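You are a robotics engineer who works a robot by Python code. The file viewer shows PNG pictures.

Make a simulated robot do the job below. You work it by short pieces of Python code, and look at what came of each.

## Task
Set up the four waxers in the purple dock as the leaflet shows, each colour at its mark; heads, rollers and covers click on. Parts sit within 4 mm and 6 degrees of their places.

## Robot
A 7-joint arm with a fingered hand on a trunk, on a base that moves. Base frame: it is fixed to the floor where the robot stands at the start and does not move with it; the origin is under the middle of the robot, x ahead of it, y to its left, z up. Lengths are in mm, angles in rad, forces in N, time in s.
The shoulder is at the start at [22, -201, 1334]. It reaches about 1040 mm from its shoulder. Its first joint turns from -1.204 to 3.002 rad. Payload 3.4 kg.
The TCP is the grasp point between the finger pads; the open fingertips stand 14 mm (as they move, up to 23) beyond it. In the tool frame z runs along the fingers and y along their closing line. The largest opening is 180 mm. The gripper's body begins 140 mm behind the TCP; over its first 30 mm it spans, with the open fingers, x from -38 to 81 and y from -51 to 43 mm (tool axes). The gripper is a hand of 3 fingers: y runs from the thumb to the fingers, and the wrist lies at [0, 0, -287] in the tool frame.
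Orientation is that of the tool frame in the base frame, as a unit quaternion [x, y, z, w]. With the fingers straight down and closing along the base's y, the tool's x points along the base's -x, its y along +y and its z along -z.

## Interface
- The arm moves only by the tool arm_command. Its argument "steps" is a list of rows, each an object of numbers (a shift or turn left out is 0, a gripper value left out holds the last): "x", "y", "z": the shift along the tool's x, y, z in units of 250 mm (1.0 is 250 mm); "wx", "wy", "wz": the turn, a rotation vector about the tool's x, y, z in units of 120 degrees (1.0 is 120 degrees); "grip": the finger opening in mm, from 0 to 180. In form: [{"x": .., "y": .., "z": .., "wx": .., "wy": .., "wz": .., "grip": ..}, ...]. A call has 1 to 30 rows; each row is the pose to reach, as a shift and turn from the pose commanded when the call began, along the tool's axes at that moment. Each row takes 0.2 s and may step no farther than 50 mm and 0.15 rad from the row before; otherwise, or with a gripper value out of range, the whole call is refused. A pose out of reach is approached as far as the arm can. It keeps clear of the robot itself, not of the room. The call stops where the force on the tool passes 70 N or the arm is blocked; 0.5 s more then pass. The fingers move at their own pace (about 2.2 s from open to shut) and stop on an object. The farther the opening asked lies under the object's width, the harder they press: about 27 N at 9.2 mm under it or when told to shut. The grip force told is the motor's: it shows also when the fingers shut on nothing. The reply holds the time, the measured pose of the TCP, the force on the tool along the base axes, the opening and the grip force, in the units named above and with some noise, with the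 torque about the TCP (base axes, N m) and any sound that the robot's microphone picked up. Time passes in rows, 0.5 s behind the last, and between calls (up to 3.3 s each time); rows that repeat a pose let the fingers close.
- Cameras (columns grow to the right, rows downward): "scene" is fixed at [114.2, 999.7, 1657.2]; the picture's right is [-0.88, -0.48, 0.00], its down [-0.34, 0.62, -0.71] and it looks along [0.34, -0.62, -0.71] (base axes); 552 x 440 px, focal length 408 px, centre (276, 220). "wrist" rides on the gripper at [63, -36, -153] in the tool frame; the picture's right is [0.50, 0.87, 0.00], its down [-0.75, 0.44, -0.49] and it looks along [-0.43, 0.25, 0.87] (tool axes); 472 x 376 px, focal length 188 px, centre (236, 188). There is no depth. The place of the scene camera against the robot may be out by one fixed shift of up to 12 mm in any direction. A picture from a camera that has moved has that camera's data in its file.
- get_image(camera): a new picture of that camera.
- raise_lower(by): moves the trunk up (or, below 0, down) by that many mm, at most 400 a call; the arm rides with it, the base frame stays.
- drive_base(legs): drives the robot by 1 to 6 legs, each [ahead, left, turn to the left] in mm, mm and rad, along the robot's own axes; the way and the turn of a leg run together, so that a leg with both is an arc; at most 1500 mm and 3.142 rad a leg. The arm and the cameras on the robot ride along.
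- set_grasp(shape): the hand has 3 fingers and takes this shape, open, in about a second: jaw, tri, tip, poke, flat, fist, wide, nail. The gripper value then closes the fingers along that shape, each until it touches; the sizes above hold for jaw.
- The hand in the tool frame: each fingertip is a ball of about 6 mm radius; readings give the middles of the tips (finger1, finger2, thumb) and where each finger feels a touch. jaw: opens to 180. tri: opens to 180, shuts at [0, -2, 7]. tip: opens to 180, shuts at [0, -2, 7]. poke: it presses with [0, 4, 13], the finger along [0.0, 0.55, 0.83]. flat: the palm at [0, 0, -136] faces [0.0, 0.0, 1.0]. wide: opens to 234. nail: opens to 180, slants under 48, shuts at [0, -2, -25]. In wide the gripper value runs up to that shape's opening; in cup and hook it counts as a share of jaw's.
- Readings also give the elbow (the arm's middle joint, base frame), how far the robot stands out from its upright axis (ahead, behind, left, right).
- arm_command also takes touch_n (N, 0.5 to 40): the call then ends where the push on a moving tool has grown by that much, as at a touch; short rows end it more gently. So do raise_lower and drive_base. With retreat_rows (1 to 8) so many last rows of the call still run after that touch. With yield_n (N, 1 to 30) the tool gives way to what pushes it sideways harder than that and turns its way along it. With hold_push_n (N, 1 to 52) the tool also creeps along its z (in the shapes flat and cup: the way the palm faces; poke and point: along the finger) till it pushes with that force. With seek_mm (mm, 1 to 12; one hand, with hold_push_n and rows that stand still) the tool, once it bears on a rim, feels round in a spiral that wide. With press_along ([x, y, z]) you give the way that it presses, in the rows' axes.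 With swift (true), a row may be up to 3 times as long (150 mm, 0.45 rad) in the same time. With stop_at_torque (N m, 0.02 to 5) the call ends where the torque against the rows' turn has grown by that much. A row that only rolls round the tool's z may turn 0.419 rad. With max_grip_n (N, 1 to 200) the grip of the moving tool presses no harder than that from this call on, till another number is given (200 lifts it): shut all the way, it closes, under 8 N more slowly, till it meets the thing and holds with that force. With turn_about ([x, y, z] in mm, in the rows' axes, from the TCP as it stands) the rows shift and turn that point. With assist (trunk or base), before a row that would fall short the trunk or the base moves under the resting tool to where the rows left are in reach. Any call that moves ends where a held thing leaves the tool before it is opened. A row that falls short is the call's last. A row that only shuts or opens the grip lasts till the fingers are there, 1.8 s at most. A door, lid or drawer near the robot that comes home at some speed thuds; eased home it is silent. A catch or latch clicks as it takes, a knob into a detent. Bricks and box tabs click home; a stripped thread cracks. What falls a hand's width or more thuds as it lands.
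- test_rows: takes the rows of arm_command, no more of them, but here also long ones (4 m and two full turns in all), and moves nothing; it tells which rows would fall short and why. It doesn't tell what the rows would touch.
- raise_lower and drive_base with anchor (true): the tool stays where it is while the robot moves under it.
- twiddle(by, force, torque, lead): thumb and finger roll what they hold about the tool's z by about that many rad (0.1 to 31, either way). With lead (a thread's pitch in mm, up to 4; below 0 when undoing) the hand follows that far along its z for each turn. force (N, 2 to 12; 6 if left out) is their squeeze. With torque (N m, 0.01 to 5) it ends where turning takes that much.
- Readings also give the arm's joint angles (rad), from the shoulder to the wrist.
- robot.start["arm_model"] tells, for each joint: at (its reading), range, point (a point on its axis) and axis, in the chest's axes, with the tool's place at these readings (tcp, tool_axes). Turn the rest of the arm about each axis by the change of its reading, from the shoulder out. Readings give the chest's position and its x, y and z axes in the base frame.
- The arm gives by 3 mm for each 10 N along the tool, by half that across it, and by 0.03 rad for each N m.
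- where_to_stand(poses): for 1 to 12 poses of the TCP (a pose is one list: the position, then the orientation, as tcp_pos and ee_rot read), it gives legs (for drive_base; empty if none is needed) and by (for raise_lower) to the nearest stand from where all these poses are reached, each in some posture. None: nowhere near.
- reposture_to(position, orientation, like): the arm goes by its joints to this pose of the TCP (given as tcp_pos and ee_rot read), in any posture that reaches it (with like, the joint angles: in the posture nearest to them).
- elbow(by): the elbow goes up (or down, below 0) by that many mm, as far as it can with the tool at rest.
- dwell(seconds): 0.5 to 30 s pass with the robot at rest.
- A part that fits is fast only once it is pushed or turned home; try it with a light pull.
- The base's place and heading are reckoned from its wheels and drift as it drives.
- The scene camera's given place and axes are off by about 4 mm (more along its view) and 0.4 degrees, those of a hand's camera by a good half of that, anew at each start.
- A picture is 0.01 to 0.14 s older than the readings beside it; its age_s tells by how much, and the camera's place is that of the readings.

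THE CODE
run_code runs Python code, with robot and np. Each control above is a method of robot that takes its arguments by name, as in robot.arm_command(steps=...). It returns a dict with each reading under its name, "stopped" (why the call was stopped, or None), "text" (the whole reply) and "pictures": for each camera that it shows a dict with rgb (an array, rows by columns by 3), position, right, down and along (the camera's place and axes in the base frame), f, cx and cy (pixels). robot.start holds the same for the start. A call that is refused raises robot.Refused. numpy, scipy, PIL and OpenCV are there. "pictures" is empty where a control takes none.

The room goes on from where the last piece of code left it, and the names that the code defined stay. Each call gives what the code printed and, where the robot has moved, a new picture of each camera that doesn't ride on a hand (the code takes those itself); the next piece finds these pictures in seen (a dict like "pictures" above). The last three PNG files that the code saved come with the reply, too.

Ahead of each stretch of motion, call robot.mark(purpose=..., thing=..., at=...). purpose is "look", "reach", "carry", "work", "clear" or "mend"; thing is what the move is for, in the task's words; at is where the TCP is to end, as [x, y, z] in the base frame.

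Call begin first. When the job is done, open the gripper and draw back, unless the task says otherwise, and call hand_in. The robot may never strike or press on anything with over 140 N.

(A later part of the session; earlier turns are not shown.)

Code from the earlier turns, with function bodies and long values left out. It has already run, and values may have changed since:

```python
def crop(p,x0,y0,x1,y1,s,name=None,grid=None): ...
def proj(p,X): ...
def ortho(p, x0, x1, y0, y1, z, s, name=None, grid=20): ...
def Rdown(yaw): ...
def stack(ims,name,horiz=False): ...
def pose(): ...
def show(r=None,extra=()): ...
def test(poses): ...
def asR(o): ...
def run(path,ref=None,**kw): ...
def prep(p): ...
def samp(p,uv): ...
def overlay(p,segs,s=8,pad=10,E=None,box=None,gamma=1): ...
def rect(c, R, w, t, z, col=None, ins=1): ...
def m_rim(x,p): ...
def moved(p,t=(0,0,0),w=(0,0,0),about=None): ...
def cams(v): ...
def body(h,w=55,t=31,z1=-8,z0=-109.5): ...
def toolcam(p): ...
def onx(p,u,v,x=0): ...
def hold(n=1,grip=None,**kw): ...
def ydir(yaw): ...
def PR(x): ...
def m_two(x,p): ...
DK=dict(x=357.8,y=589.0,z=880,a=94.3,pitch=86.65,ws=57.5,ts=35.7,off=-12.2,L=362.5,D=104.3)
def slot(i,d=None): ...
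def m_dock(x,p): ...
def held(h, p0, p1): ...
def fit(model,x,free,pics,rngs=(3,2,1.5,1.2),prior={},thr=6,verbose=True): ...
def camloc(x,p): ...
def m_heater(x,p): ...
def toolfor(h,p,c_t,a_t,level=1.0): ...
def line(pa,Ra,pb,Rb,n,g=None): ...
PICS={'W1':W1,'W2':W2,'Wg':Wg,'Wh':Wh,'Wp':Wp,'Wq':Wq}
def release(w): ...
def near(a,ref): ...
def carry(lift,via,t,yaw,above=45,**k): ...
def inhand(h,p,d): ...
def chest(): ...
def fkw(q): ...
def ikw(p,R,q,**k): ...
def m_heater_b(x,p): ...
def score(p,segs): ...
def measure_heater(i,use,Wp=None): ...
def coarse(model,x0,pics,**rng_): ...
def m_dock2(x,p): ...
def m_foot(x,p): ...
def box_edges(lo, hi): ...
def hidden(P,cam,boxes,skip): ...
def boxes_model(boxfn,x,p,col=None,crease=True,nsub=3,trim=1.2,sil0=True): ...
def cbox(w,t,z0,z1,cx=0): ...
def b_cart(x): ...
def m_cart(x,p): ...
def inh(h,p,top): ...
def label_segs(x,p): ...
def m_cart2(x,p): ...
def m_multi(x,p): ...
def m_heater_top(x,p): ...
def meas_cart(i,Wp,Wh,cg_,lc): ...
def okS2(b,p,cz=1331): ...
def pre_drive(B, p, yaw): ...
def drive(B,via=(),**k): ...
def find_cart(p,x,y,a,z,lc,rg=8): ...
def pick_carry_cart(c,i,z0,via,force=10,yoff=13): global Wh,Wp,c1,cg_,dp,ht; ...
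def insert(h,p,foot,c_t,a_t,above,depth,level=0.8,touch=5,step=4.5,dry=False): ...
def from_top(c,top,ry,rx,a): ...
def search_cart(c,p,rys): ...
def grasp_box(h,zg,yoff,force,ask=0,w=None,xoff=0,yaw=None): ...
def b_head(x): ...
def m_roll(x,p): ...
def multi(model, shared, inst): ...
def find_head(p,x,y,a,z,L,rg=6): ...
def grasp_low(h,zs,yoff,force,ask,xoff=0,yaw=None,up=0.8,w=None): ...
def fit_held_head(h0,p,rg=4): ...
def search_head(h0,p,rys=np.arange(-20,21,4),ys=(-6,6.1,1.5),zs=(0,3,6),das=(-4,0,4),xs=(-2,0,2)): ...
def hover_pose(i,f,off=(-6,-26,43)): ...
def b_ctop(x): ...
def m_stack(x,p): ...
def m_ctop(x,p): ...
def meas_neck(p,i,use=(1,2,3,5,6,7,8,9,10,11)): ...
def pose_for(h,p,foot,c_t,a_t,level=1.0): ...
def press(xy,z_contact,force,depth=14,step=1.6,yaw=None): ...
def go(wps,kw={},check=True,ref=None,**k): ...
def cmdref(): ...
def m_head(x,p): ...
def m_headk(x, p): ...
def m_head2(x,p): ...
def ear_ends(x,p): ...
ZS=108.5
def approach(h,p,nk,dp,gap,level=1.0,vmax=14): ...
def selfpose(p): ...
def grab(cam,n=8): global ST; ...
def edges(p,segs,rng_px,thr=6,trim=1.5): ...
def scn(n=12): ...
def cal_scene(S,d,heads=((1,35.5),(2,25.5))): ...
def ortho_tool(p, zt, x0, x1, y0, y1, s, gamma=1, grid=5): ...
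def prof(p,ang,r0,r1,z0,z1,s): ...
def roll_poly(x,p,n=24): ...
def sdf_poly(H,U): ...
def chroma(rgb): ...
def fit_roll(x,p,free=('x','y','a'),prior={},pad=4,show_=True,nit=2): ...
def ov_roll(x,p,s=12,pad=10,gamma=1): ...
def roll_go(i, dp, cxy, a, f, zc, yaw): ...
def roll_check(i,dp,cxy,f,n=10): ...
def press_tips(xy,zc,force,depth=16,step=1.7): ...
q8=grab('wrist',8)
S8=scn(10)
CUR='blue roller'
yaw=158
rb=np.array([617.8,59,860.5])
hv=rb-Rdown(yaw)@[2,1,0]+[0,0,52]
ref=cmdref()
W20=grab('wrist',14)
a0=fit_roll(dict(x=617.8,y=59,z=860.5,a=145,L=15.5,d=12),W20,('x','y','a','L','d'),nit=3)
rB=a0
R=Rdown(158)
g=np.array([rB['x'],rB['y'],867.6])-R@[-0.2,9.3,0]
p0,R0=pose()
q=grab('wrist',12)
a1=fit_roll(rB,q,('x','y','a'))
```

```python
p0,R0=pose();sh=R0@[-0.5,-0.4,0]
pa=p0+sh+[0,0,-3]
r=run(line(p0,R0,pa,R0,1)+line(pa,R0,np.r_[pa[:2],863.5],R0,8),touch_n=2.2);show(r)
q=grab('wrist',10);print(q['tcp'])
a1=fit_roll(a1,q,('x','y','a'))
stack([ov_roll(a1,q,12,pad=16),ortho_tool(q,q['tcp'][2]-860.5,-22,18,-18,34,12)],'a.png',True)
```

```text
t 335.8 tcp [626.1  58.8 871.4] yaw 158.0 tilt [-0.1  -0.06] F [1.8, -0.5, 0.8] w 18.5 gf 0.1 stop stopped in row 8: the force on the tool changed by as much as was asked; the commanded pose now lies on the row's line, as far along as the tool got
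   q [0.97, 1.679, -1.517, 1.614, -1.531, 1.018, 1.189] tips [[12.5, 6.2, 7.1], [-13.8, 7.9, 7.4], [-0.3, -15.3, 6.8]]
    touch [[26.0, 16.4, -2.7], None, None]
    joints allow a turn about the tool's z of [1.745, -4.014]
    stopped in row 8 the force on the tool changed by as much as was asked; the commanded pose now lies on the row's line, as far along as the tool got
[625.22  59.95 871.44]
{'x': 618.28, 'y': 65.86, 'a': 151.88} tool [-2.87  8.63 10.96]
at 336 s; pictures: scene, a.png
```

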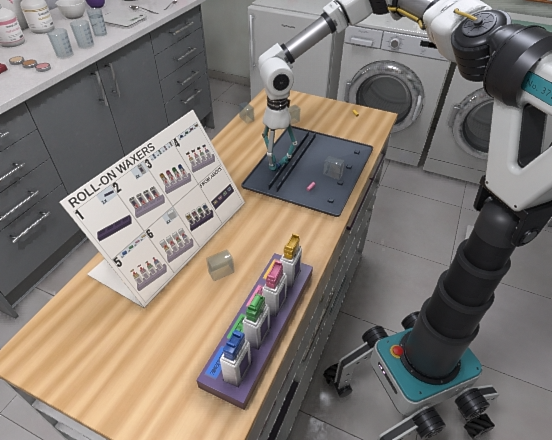

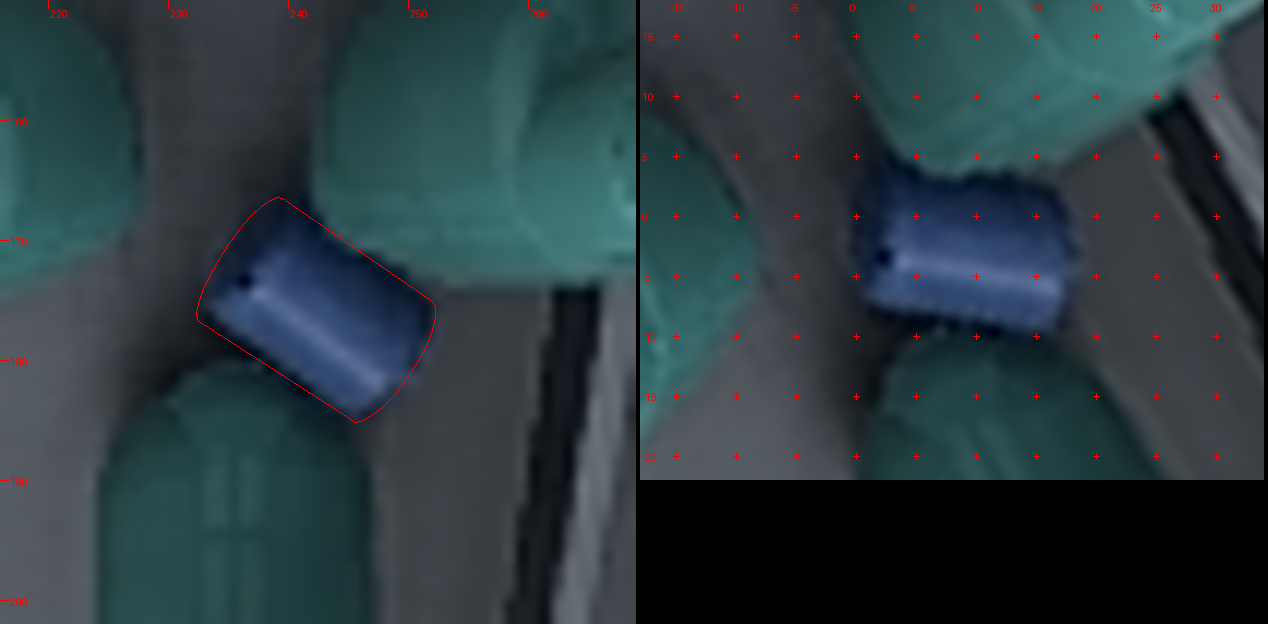

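```python
p0,R0=pose();pa=p0+R0@[-3.6,-0.6,0]
r=run([(p0+R0@[-2.2,-0.4,0],R0,15.3),(pa-[0,0,1],R0,15.3)]+line(pa-[0,0,1],R0,pa-[0,0,4.2],R0,3,15.3),touch_n=3,max_grip_n=6);show(r)
r=hold(1,grip=12.2,max_grip_n=6)
q=grab('wrist',10);print(q['tcp']);PICS['Wrollb']=q
a1=fit_roll(a1,q,('x','y','a'))
stack([ov_roll(a1,q,12,pad=16),ortho_tool(q,q['tcp'][2]-860.5,-22,18,-18,34,12,0.7)],'a.png',True)
```

```text
t 337.1 tcp [628.   62.2 869.6] yaw 158.0 tilt [0. 0.] F [0.7, 0.0, 2.0] w 15.6 gf 0.1 stop None
   q [0.969, 1.669, -1.517, 1.606, -1.532, 1.016, 1.19] tips [[11.1, 7.6, 7.3], [-11.7, 7.0, 7.0], [0.2, -13.8, 7.2]]
    touch [[23.5, 17.3, -3.8], [-10.9, 7.4, 13.2], None]
    joints allow a turn about the tool's z of [1.745, -4.014]
t 337.8 tcp [627.5  62.5 867.7] yaw 158.0 tilt [-0.1  -0.06] F [-0.6, 0.5, 1.5] w 15.1 gf 6.2 stop None
   q [0.967, 1.669, -1.518, 1.606, -1.532, 1.014, 1.192] tips [[9.5, 2.8, 6.3], [-9.6, 3.9, 6.5], [0.2, -8.2, 4.4]]
    mean force [0.47, 0.16, 1.53]
    touch [[6.2, 3.1, 7.2], [-5.5, 3.9, 7.7], [0.1, -2.8, 5.6]]
    joints allow a turn about the tool's z of [1.745, -4.014]
[628.12  61.49 867.5 ]
{'x': 623.31, 'y': 65.02, 'a': 155.91} tool [-1.46  5.78  7.  ]
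at 338 s; pictures: scene, a.png
```

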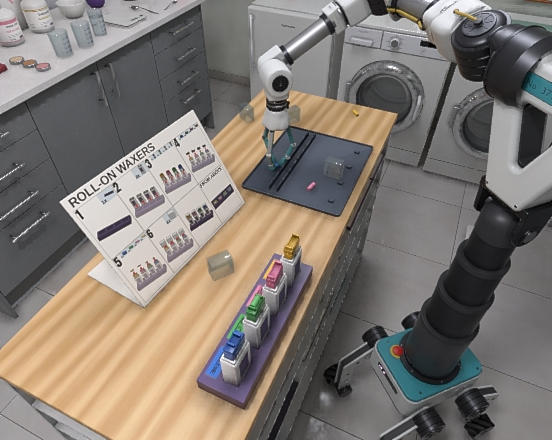

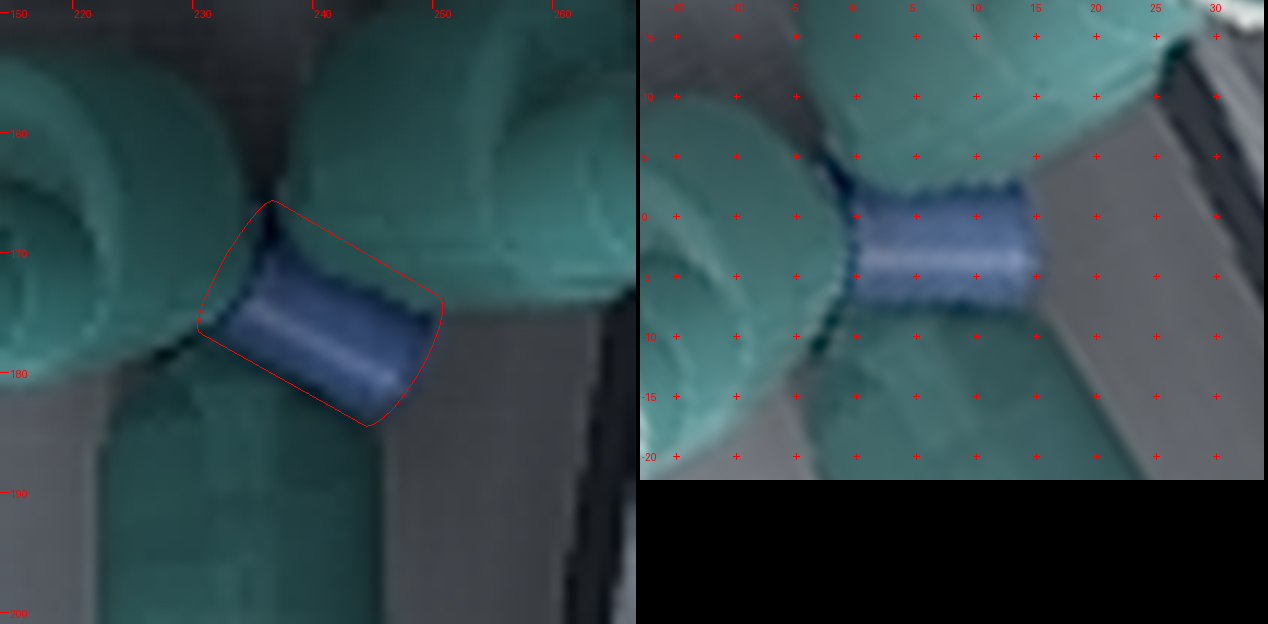

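```python
p0,R0=pose();pa=p0+[4.5,0.4,1.2]
r=run([(p0+[2.2,.2,1.0],R0,None),(pa,R0,None),(pa,R0,17)],max_grip_n=6);show(r)
r=hold(1,grip=12.4,max_grip_n=6)
q=grab('wrist',10);print(q['tcp']);PICS['Wrollb']=q
a1=fit_roll({**a1,'x':a1['x']+2.5},q,('x','y','a'))
stack([ov_roll(a1,q,12,pad=16),ortho_tool(q,q['tcp'][2]-860.5,-22,18,-18,34,12,0.7)],'a.png',True)
```

```text
t 338.8 tcp [633.   63.7 868.7] yaw 158.0 tilt [-0.06  0.1 ] F [-0.3, 0.6, 1.2] w 15.4 gf 0.1 stop None
   q [0.969, 1.662, -1.513, 1.592, -1.529, 1.019, 1.182] tips [[12.2, 3.5, 5.5], [-11.9, 5.0, 6.7], [-0.3, -9.0, 4.9]]
    joints allow a turn about the tool's z of [1.745, -4.014]
t 339.7 tcp [633.2  63.5 869. ] yaw 158.0 tilt [0. 0.] F [0.0, -0.2, 1.8] w 12.2 gf 0.1 stop None
   q [0.969, 1.663, -1.513, 1.592, -1.529, 1.019, 1.182] tips [[10.3, 5.5, 6.7], [-11.8, 6.1, 6.9], [0.7, -12.8, 8.1]]
    mean force [0.1, -0.16, 0.1]
    touch [[5.9, 5.6, 7.7], [-6.3, 6.1, 8.3], [1.6, -14.5, 14.5]]
    joints allow a turn about the tool's z of [1.745, -4.014]
[631.91  62.43 869.39]
{'x': 625.15, 'y': 67.19, 'a': 154.41} tool [-1.84  8.07  8.89]
at 340 s; pictures: scene, a.png
```

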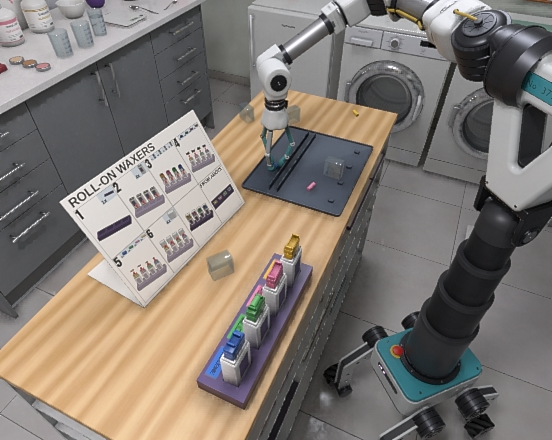

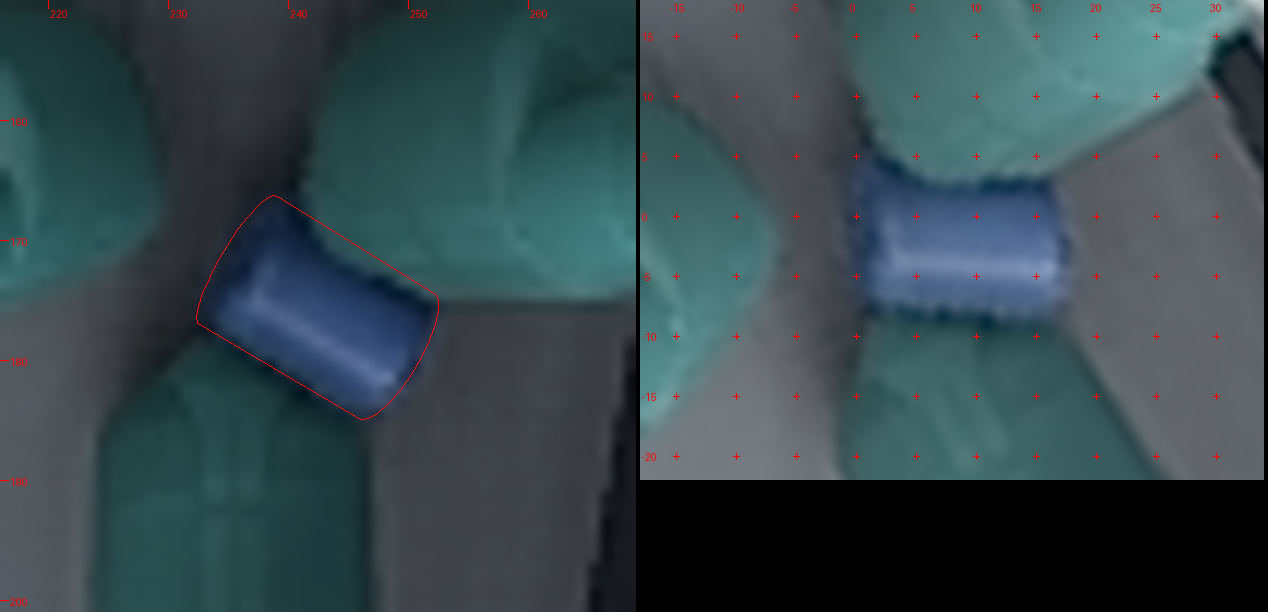

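```python
p0,R0=pose();hv=slot(3)+[-5,-11,0];hv[2]=1055
robot.mark(purpose='carry',thing=CUR,at=[350.,722.,1018.])
go([(p0+[6,0,95],160,50),((560,230,1040),205,100),((420,600,1060),262,80),(hv,274.3)],acc=11)
W21=grab('wrist',14);PICS['W21']=W21
dp=fit(m_dock2,{**DK,'use':()},['x','y','z','a'],[W21],rngs=(4,3,2,1.2));s=slot(3,dp);print(s,s[2]+ZS)
stack([crop(W21,190,100,290,210,7,None,10),ortho(W21,s[0]-20,s[0]+20,s[1]-30,s[1]+30,s[2]+ZS+21.5,14,grid=5)],'a.png',True)
ortho_tool(W21,9,-22,18,-18,44,12).save('b.png')
```

```text
t 345.7 tcp [ 345.4  705.8 1054.6] yaw 274.4 tilt [0. 0.] F [0.1, -0.1, -0.4] w 13.3 gf 0.0 stop None
   q [1.47, 0.143, -1.321, 0.948, -1.799, 1.696, 0.009] tips [[10.3, 5.5, 6.7], [-10.8, 6.1, 6.8], [1.5, -13.4, 7.3]]
    touch [[5.7, 6.0, 8.5], [-5.3, 5.6, 8.4], None]
    joints allow a turn about the tool's z of [2.967, -2.967]
{'x': 359.08, 'y': 584.53, 'z': 882.13, 'a': 94.26} n [639] med res 0.09
[349.42 714.14 882.13] 990.6257791979713
at 346 s; pictures: scene, a.png, b.png
```

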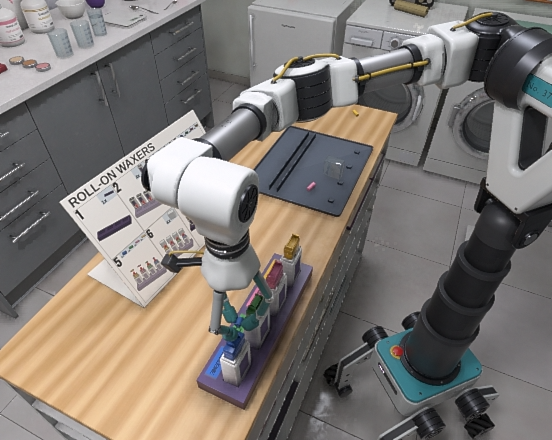

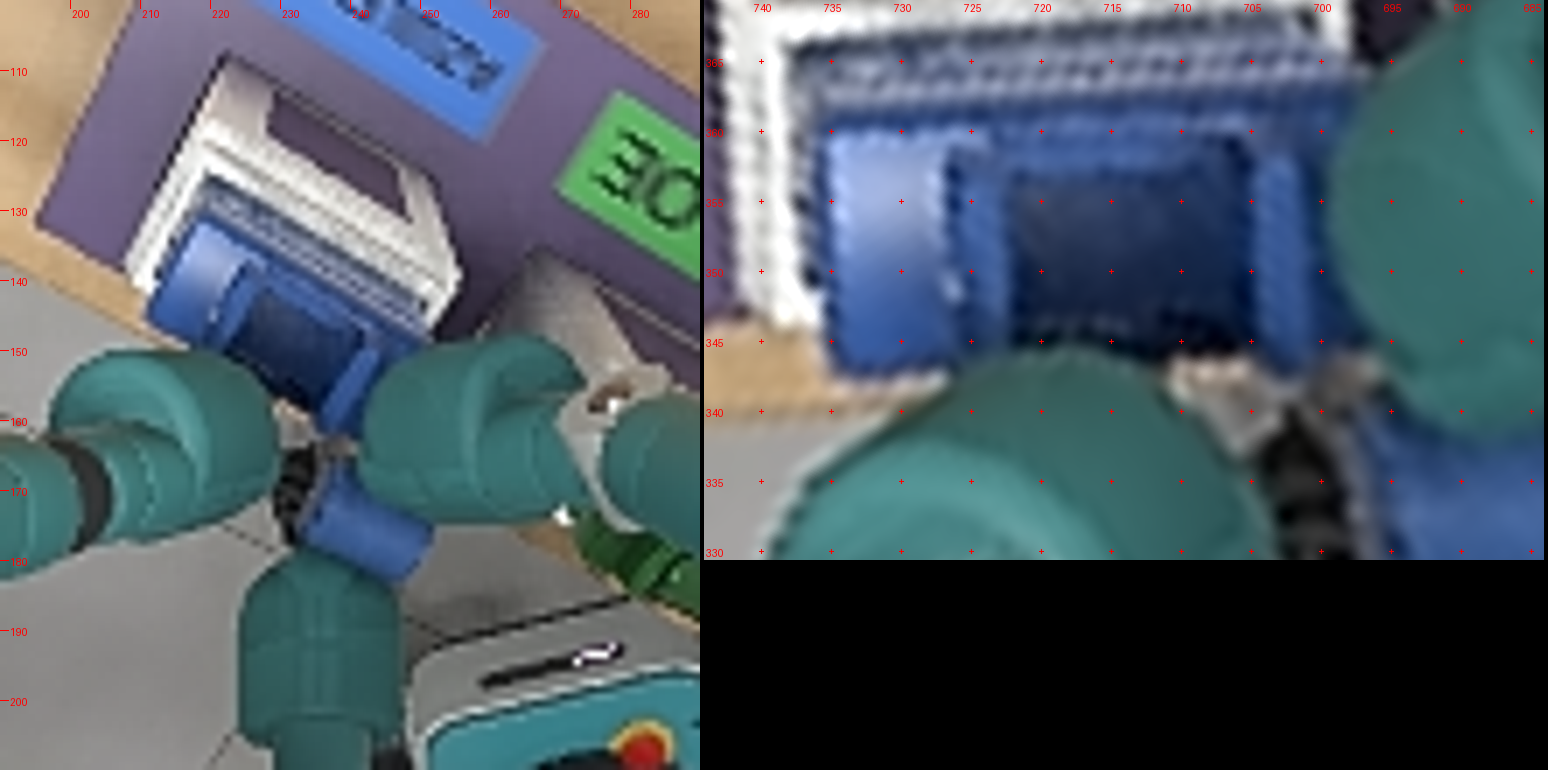

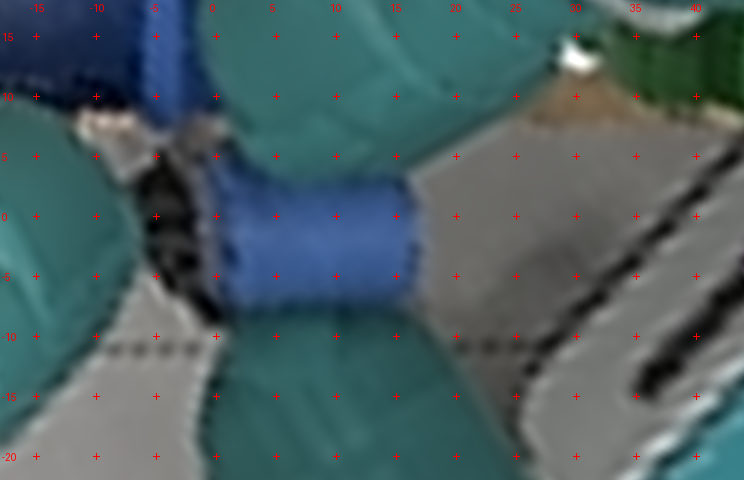

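```python
fBr=(-1.2,7.9,9.3);cB=(349.8,713.7)
pa,Ra=roll_go(3,dp,cB,94.3,fBr,130+6+2.5,275.3)
go([(pa+[0,0,10],Ra,10),(pa,Ra)],vmax=14,wmax=.05,acc=6)
q,dq,e,zc=roll_check(3,dp,cB,fBr)
crop(q,200,125,285,205,9,'a.png',10)
```

```text
t 347.0 tcp [ 350.8  721.9 1030. ] yaw 275.3 tilt [0. 0.] F [0.0, -0.7, 0.5] w 12.6 gf 0.1 stop None
   q [1.45, 0.094, -1.335, 0.84, -1.817, 1.649, -0.065] tips [[10.3, 5.5, 6.7], [-11.3, 7.1, 7.8], [1.5, -13.4, 7.3]]
    touch [[6.2, 7.4, 8.5], [-5.2, 7.1, 9.0], None]
    joints allow a turn about the tool's z of [3.142, -2.793]
needed shift [-0.43  0.16] centre over dock 138.1 yaw 275.3
at 347 s; pictures: scene, a.png
```

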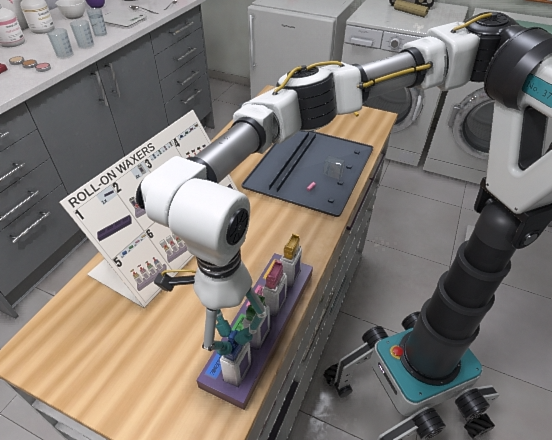

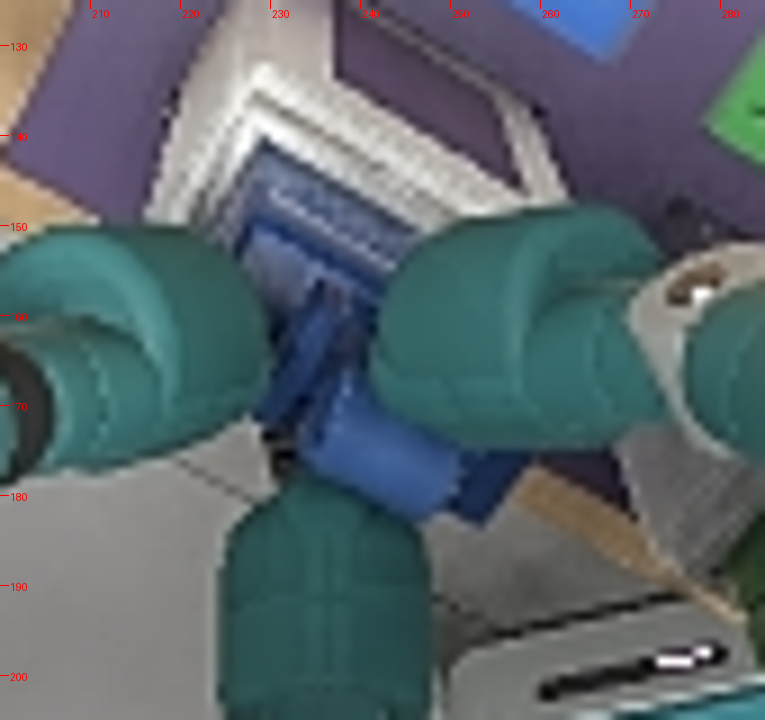

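```python
p0,R0=pose();pa=p0+[e[0]*.6,e[1],-1.5]
r=run(line(p0,R0,pa,R0,1)+line(pa,R0,pa-[0,0,zc-1.5-128],R0,5),touch_n=2);show(r)
q2,dq2,e2,zc2=roll_check(3,dp,cB,fBr)
S9=scn(10)
stack([ortho_tool(q2,9,-22,18,-18,40,14,.7),crop(S9,210,315,255,375,12,None,5)],'a.png',True)
```

```text
t 348.8 tcp [ 347.7  720.5 1019.1] yaw 275.3 tilt [0. 0.] F [-0.4, 0.3, 0.9] w 13.4 gf 0.0 stop None
   q [1.435, 0.098, -1.34, 0.85, -1.82, 1.637, -0.058] tips [[10.1, 5.8, 7.0], [-11.7, 5.9, 7.5], [1.5, -13.4, 7.3]]
    touch [[7.8, 6.5, 11.4], [-5.8, 5.7, 8.1], None]
    joints allow a turn about the tool's z of [3.142, -2.793]
needed shift [1.48 1.36] centre over dock 127.6 yaw 275.1
at 349 s; pictures: scene, a.png
```

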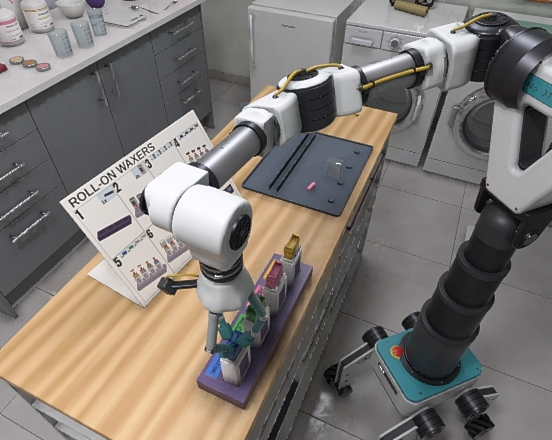

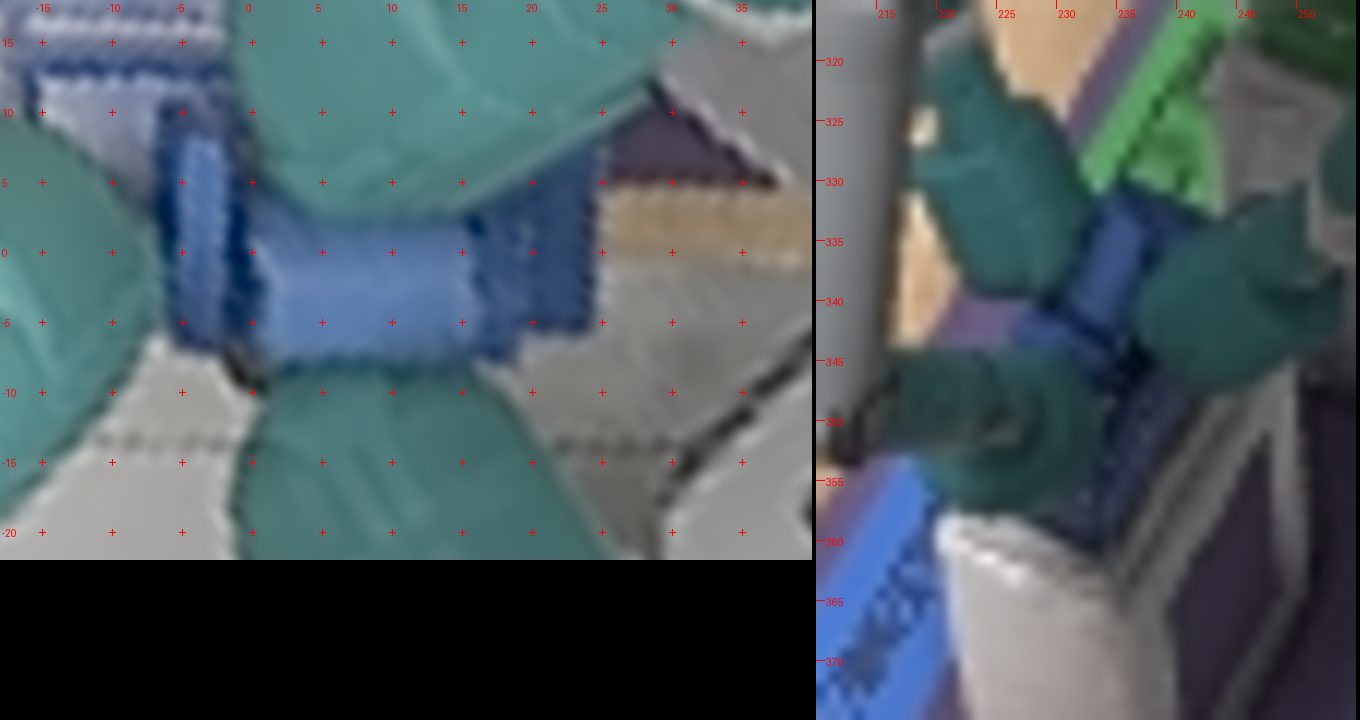

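```python
p0,R0=pose();pa=p0+[2.0,0.6,-0.3]
robot.mark(purpose='clear',thing=CUR,at=[351.,714.,1037.])
r=run([(pa,R0,None),(pa,R0,None),(pa,R0,20)]);show(r)
p0,R0=pose();s=slot(3,dq2);c=np.array(cB)+(s-slot(3,dp))[:2]
robot.mark(purpose='work',thing=CUR,at=[float(c[0]+1.2),float(c[1]),1028.])
go([(p0+[0,0,15],R0,6),((c[0]+1.2,c[1],1038),274.4)],vmax=12,acc=7,check=False)
q3=grab('wrist',10);S9=scn(10)
d3=fit(m_dock2,{**dp,'use':()},['x','y','z','a'],[q3],rngs=(3,2,1.2));s=slot(3,d3);print(s,q3['tcp'])
c=np.array(cB)+(s-slot(3,dp))[:2];print(c)
stack([crop(q3,200,125,275,195,11,None,10),crop(S9,210,315,255,375,12,None,5)],'a.png',True)
```

```text
t 350.0 tcp [ 351.6  720.7 1018.7] yaw 275.3 tilt [0. 0.] F [-1.1, 0.4, 0.2] w 20.1 gf 0.1 stop None
   q [1.436, 0.099, -1.34, 0.845, -1.82, 1.635, -0.063] tips [[14.4, 8.9, 6.8], [-14.6, 8.0, 7.1], [0.2, -15.5, 7.4]]
    mean force [-0.27, -0.13, 0.5]
    joints allow a turn about the tool's z of [3.142, -2.793]
t 351.2 tcp [ 348.6  711.5 1039.8] yaw 274.6 tilt [-0.23 -0.01] F [0.4, 0.0, 0.2] w 19.8 gf 0.1 stop None
   q [1.456, 0.122, -1.332, 0.895, -1.805, 1.667, -0.028] tips [[14.6, 7.8, 7.2], [-14.6, 8.0, 7.1], [0.2, -15.5, 7.4]]
    joints allow a turn about the tool's z of [2.967, -2.967]
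{'x': 358.97, 'y': 583.94, 'z': 882.43, 'a': 94.24} n [633] med res 0.10
[349.35 713.56 882.43] [ 349.69  712.18 1039.69]
[349.73 713.11]
at 351 s; pictures: scene, a.png
```

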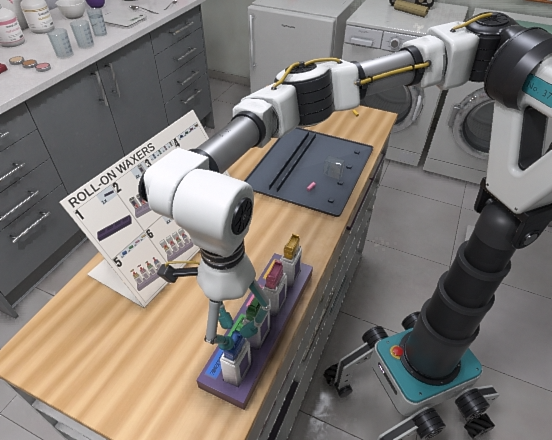

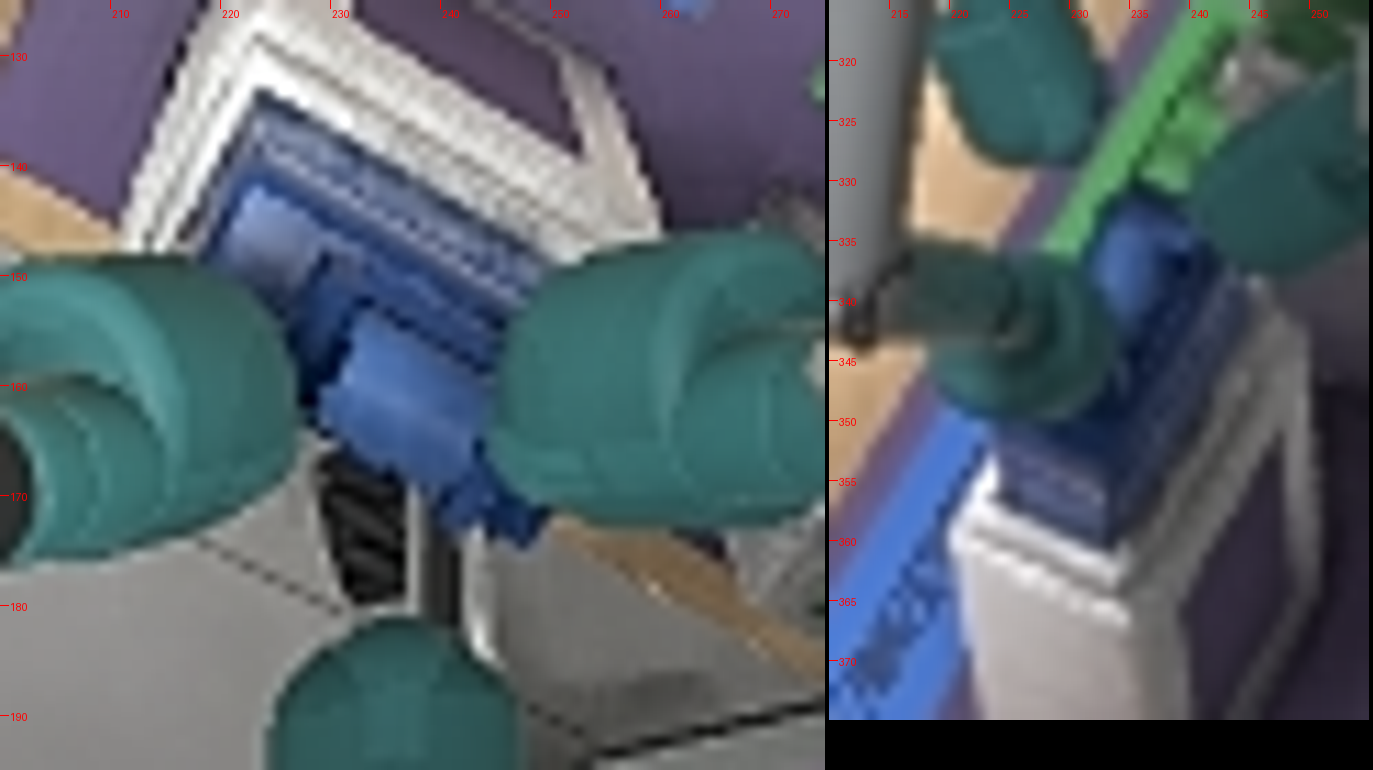

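```python
r=press_tips((c[0]+1.0,c[1]-0.3),1030,14)
q8=grab('wrist',8);S8=scn(10)
stack([crop(q8,200,125,285,205,9,None,10),crop(S8,210,315,255,375,12,None,5)],'a.png',True)
```

```text
t 354.7 tcp [ 348.6  716.4 1028.3] yaw 274.6 tilt [-0.23 -0.01] F [-0.4, 1.4, 2.8] w 0.0 gf 9.7 stop stopped in row 12: the force on the tool changed by as much as was asked; the commanded pose now lies on the row's line, as far along as the tool got
   q [1.445, 0.113, -1.339, 0.874, -1.81, 1.651, -0.04] tips [[5.7, 2.3, 7.3], [-3.5, 2.7, 8.4], [0.0, -4.1, 7.1]]
    joints allow a turn about the tool's z of [3.142, -2.967]
    heard snap
    stopped in row 12 the force on the tool changed by as much as was asked; the commanded pose now lies on the row's line, as far along as the tool got
at 355 s; pictures: scene, a.png
```

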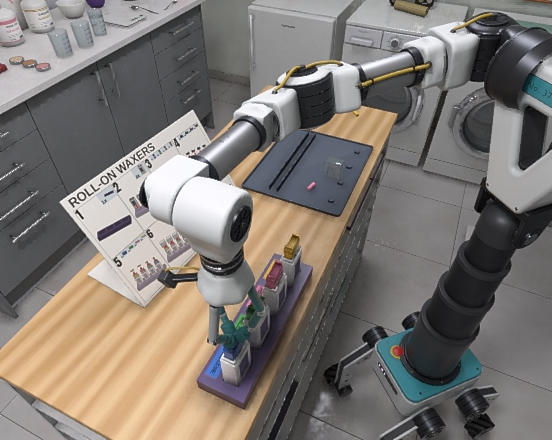

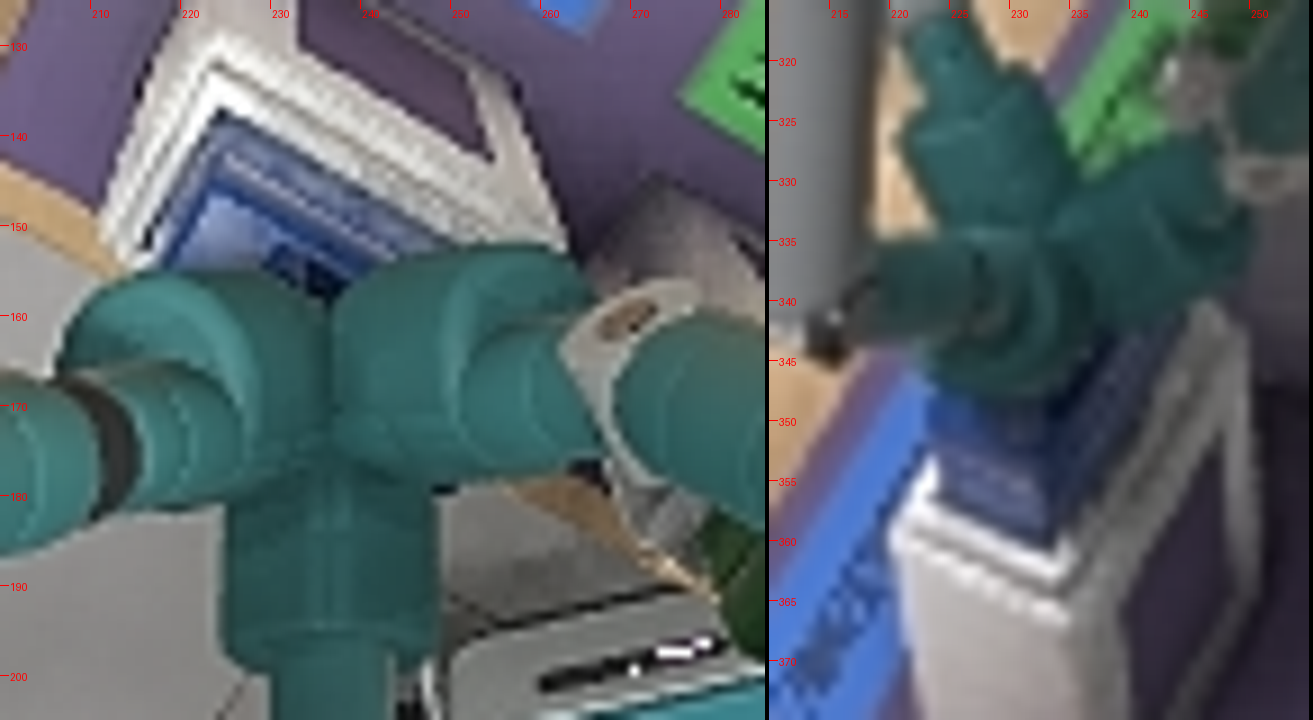

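```python
CUR='pink roller';yaw=264
rp=np.array([478.5,106,860.5]);g=rp-Rdown(yaw)@[-1.2,16.8,0]+[0,0,7.5]
robot.mark(purpose='reach',thing=CUR,at=[float(v) for v in g])
hv=rp-Rdown(yaw)@[4,2,0]+[0,0,58]
ref=cmdref();p0=ref[0]
go([(p0+[0,0,32],274.4,14),((430,600,1062),272,80),((470,230,1000),266,100),(hv+[0,12,40],yaw,35),(hv,yaw)],ref=ref,grip=24,gspan=(0.2,1))
W22=grab('wrist',14);PICS['W22']=W22
a0=fit_roll(dict(x=478.5,y=106,z=860.5,a=84,L=33,d=12),W22,('x','y','a','L','d'),nit=3)
stack([crop(W22,0,0,472,376,1.8,None,40),ortho(W22,455,505,80,130,860.5,13,grid=5)],'a.png',True)
crop(scn(10),210,315,255,375,10,'b.png',5)
```

```text
t 359.6 tcp [476.4 108.4 918.3] yaw 263.8 tilt [-0.11  0.12] F [0.0, 1.1, 0.6] w 23.4 gf 0.1 stop None
   q [0.997, 1.787, -1.464, 2.138, -1.731, 1.119, -0.188] tips [[15.6, 9.4, 7.0], [-16.6, 9.0, 6.7], [0.9, -18.6, 7.2]]
    joints allow a turn about the tool's z of [3.142, -2.793]
{'x': 478.91, 'y': 105.85, 'a': 83.59, 'L': 33.35, 'd': 12.7} tool [ 3.79  3.24 57.91]
at 360 s; pictures: scene, a.png, b.png
```

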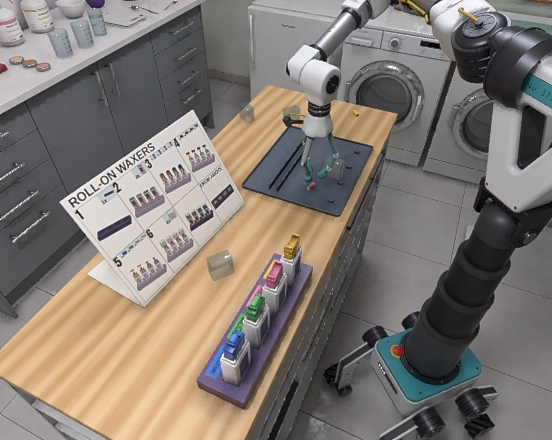

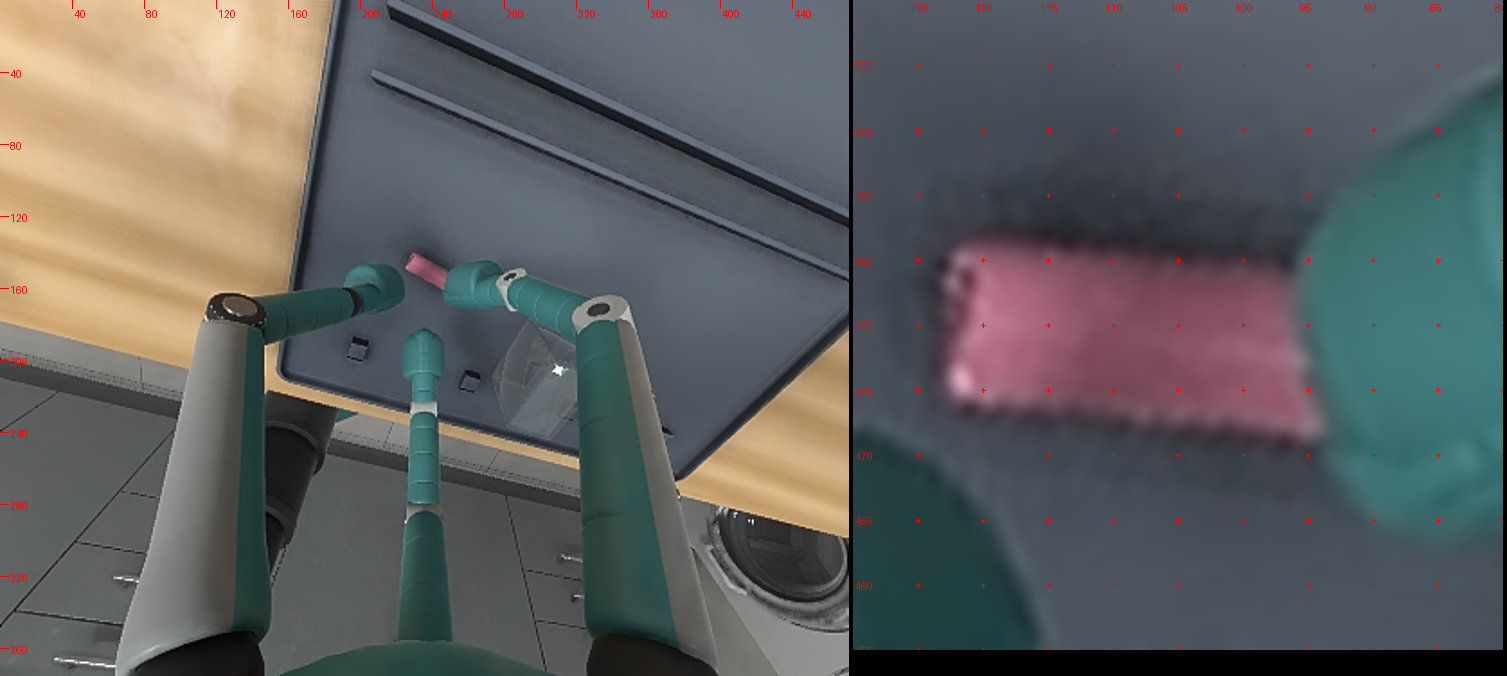

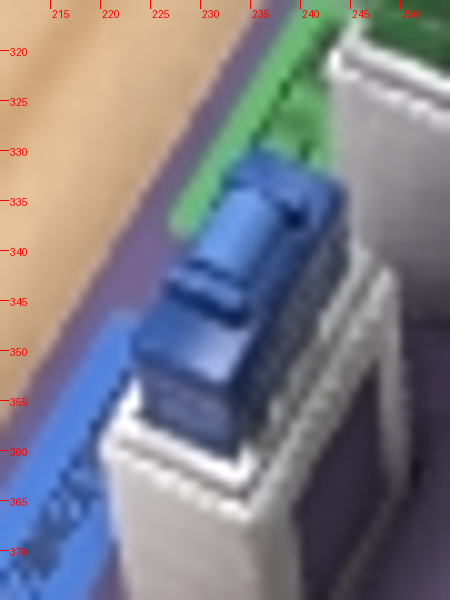

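```python
rP=dict(x=478.8,y=105.9,z=860.5,a=83.8,L=33,d=12)
Wrp_=grasp_low(rP,854.5,16.6,6,12.5,xoff=-1.2,up=0.5);PICS['Wrollp']=Wrp_
stack([crop(Wrp_,195,130,295,220,7,None,10),ortho_tool(Wrp_,Wrp_['tcp'][2]-860.5,-22,18,-18,44,12)],'a.png',True)
```

```text
t 362.9 tcp [478.4 122.2 869.1] yaw 263.8 tilt [-0.01 -0.23] F [-0.7, 0.2, 1.0] w 24.1 gf 0.1 stop stopped in row 13: the force on the tool changed by as much as was asked; the commanded pose now lies on the row's line, as far along as the tool got
   q [0.941, 1.672, -1.504, 2.063, -1.813, 1.052, -0.124] tips [[15.6, 9.4, 7.0], [-16.6, 9.0, 6.7], [-0.1, -18.3, 7.3]]
    touch [None, None, [-0.4, -19.9, 14.1]]
    joints allow a turn about the tool's z of [3.142, -2.793]
    stopped in row 13 the force on the tool changed by as much as was asked; the commanded pose now lies on the row's line, as far along as the tool got
aim [481.79 122.27 867.5 ]
t 364.6 tcp [479.4 122.4 868.7] yaw 263.8 tilt [-0.01 -0.23] F [-0.2, 0.2, 0.4] w 10.5 gf 0.0 stop None
   q [0.941, 1.674, -1.503, 2.065, -1.812, 1.052, -0.126] tips [[11.9, 7.7, 8.5], [-11.8, 6.8, 7.5], [0.7, -13.7, 7.9]]
    touch [[7.9, 6.5, 10.5], [-8.9, 5.9, 11.4], None]
    joints allow a turn about the tool's z of [3.142, -2.793]
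at 365 s; pictures: scene, a.png
```

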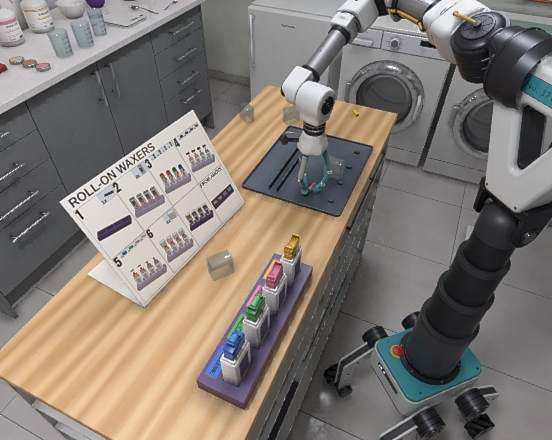

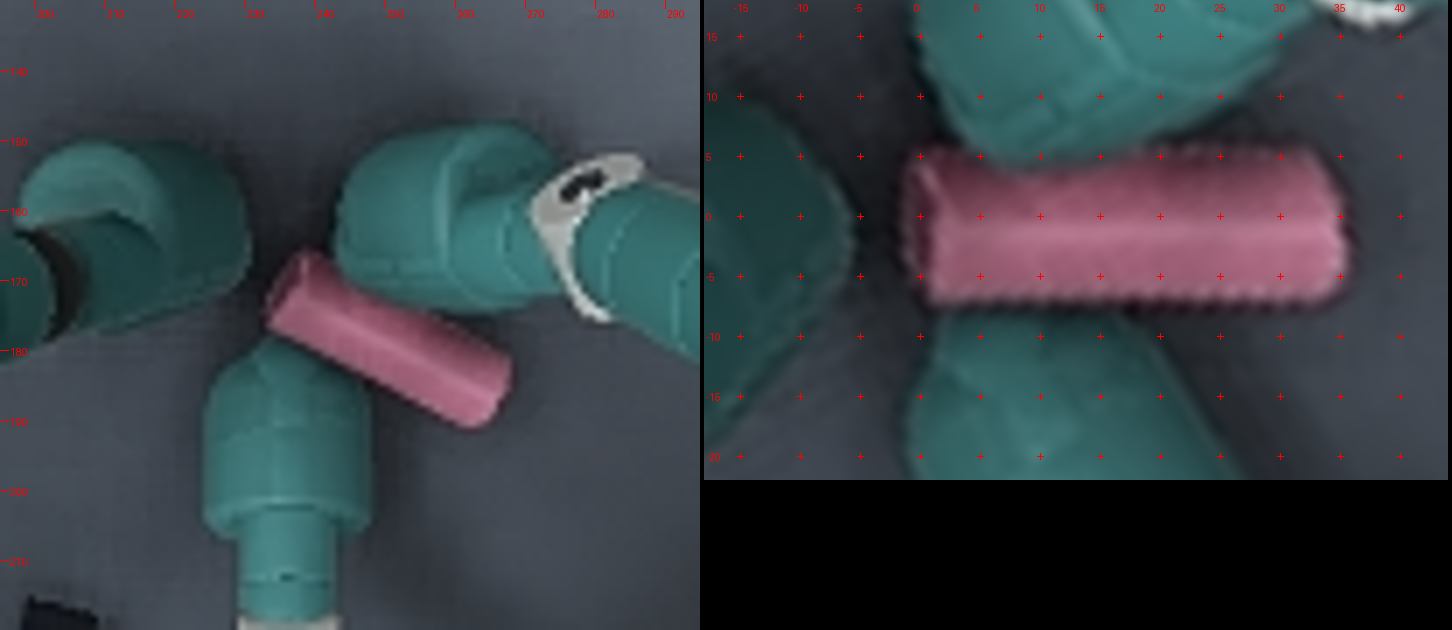

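```python
p0,R0=pose()
robot.mark(purpose='carry',thing=CUR,at=[361.,558.,1018.])
r=run([(p0+[0,0,2],R0,None),(p0+[0,0,7],R0,None),(p0+[0,0,15],R0,None)]);show(r)
q=grab('wrist',10);S9=scn(10)
u=proj(S9,rp).astype(int)
stack([crop(S9,u[0]-22,u[1]-25,u[0]+22,u[1]+15,12,None,10),ortho_tool(q,8.5,-22,18,-18,44,12)],'a.png',True)
```

```text
t 365.8 tcp [478.1 121.  884.3] yaw 263.8 tilt [-0.01 -0.23] F [-0.5, -0.1, 0.6] w 11.5 gf 0.1 stop None
   q [0.951, 1.696, -1.48, 2.087, -1.792, 1.082, -0.133] tips [[11.3, 5.7, 6.7], [-10.9, 6.4, 7.1], [0.7, -13.7, 7.9]]
    touch [[6.2, 5.8, 7.2], [-6.4, 5.9, 8.2], None]
    joints allow a turn about the tool's z of [3.142, -2.793]
at 366 s; pictures: scene, a.png
```

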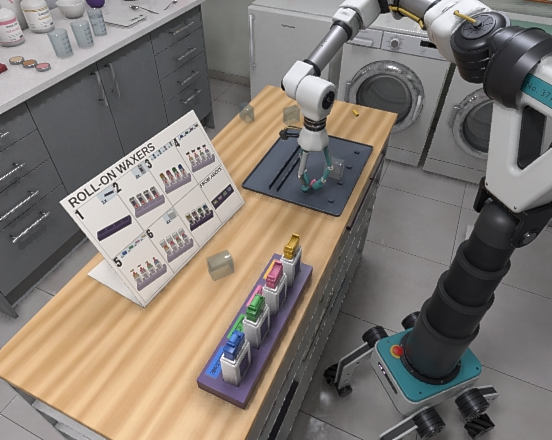

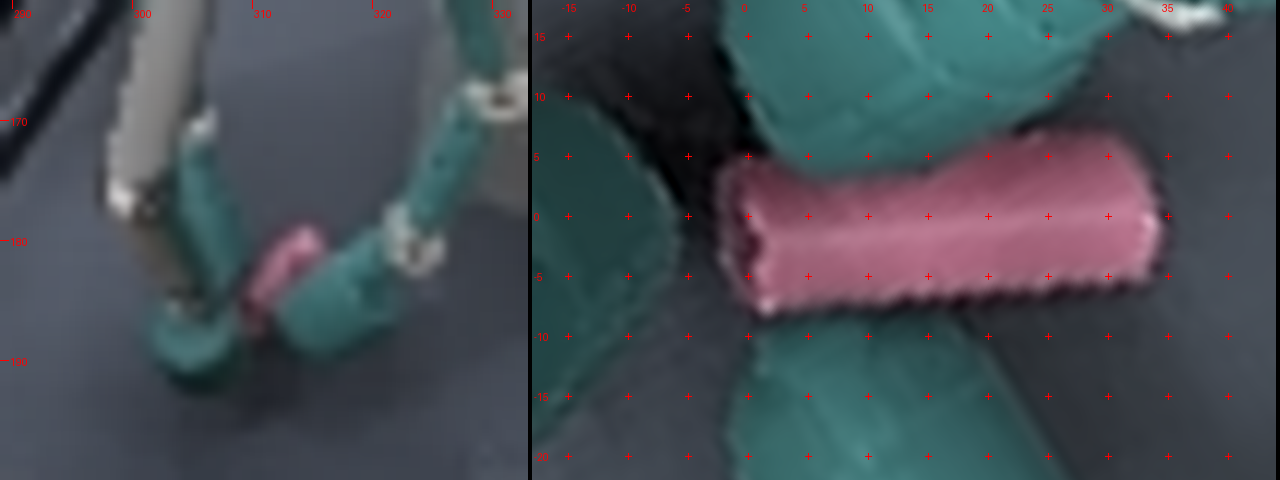

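```python
b0=fit_roll(rP,Wrp_,('x','y','a','L','d'),nit=3)
b1=fit_roll(held(b0,Wrp_,q),q,('x','y','a','ry'),nit=3)
qq=grab('wrist',10)
b2=fit_roll(held(b1,q,qq),qq,('x','y','a','ry'),nit=3)
print(q.get('age_s'),np.abs(qq['rgb']-q['rgb'])[160:195,228:272].mean())
stack([ov_roll(b0,Wrp_,9),ov_roll(b1,q,9),ov_roll(b2,qq,9)],'a.png',True)
```

```text
{'x': 476.12, 'y': 105.93, 'a': 83.06, 'L': 33.59, 'd': 12.45} tool [-0.8  16.5   9.06]
{'x': 476.17, 'y': 106.9, 'a': 84.08, 'ry': -7.08} tool [-0.55 15.66  9.06]
{'x': 476.15, 'y': 106.85, 'a': 83.89, 'ry': -7.57} tool [-0.57 15.72  9.06]
0.033 1.7408657
at 366 s; pictures: a.png
```

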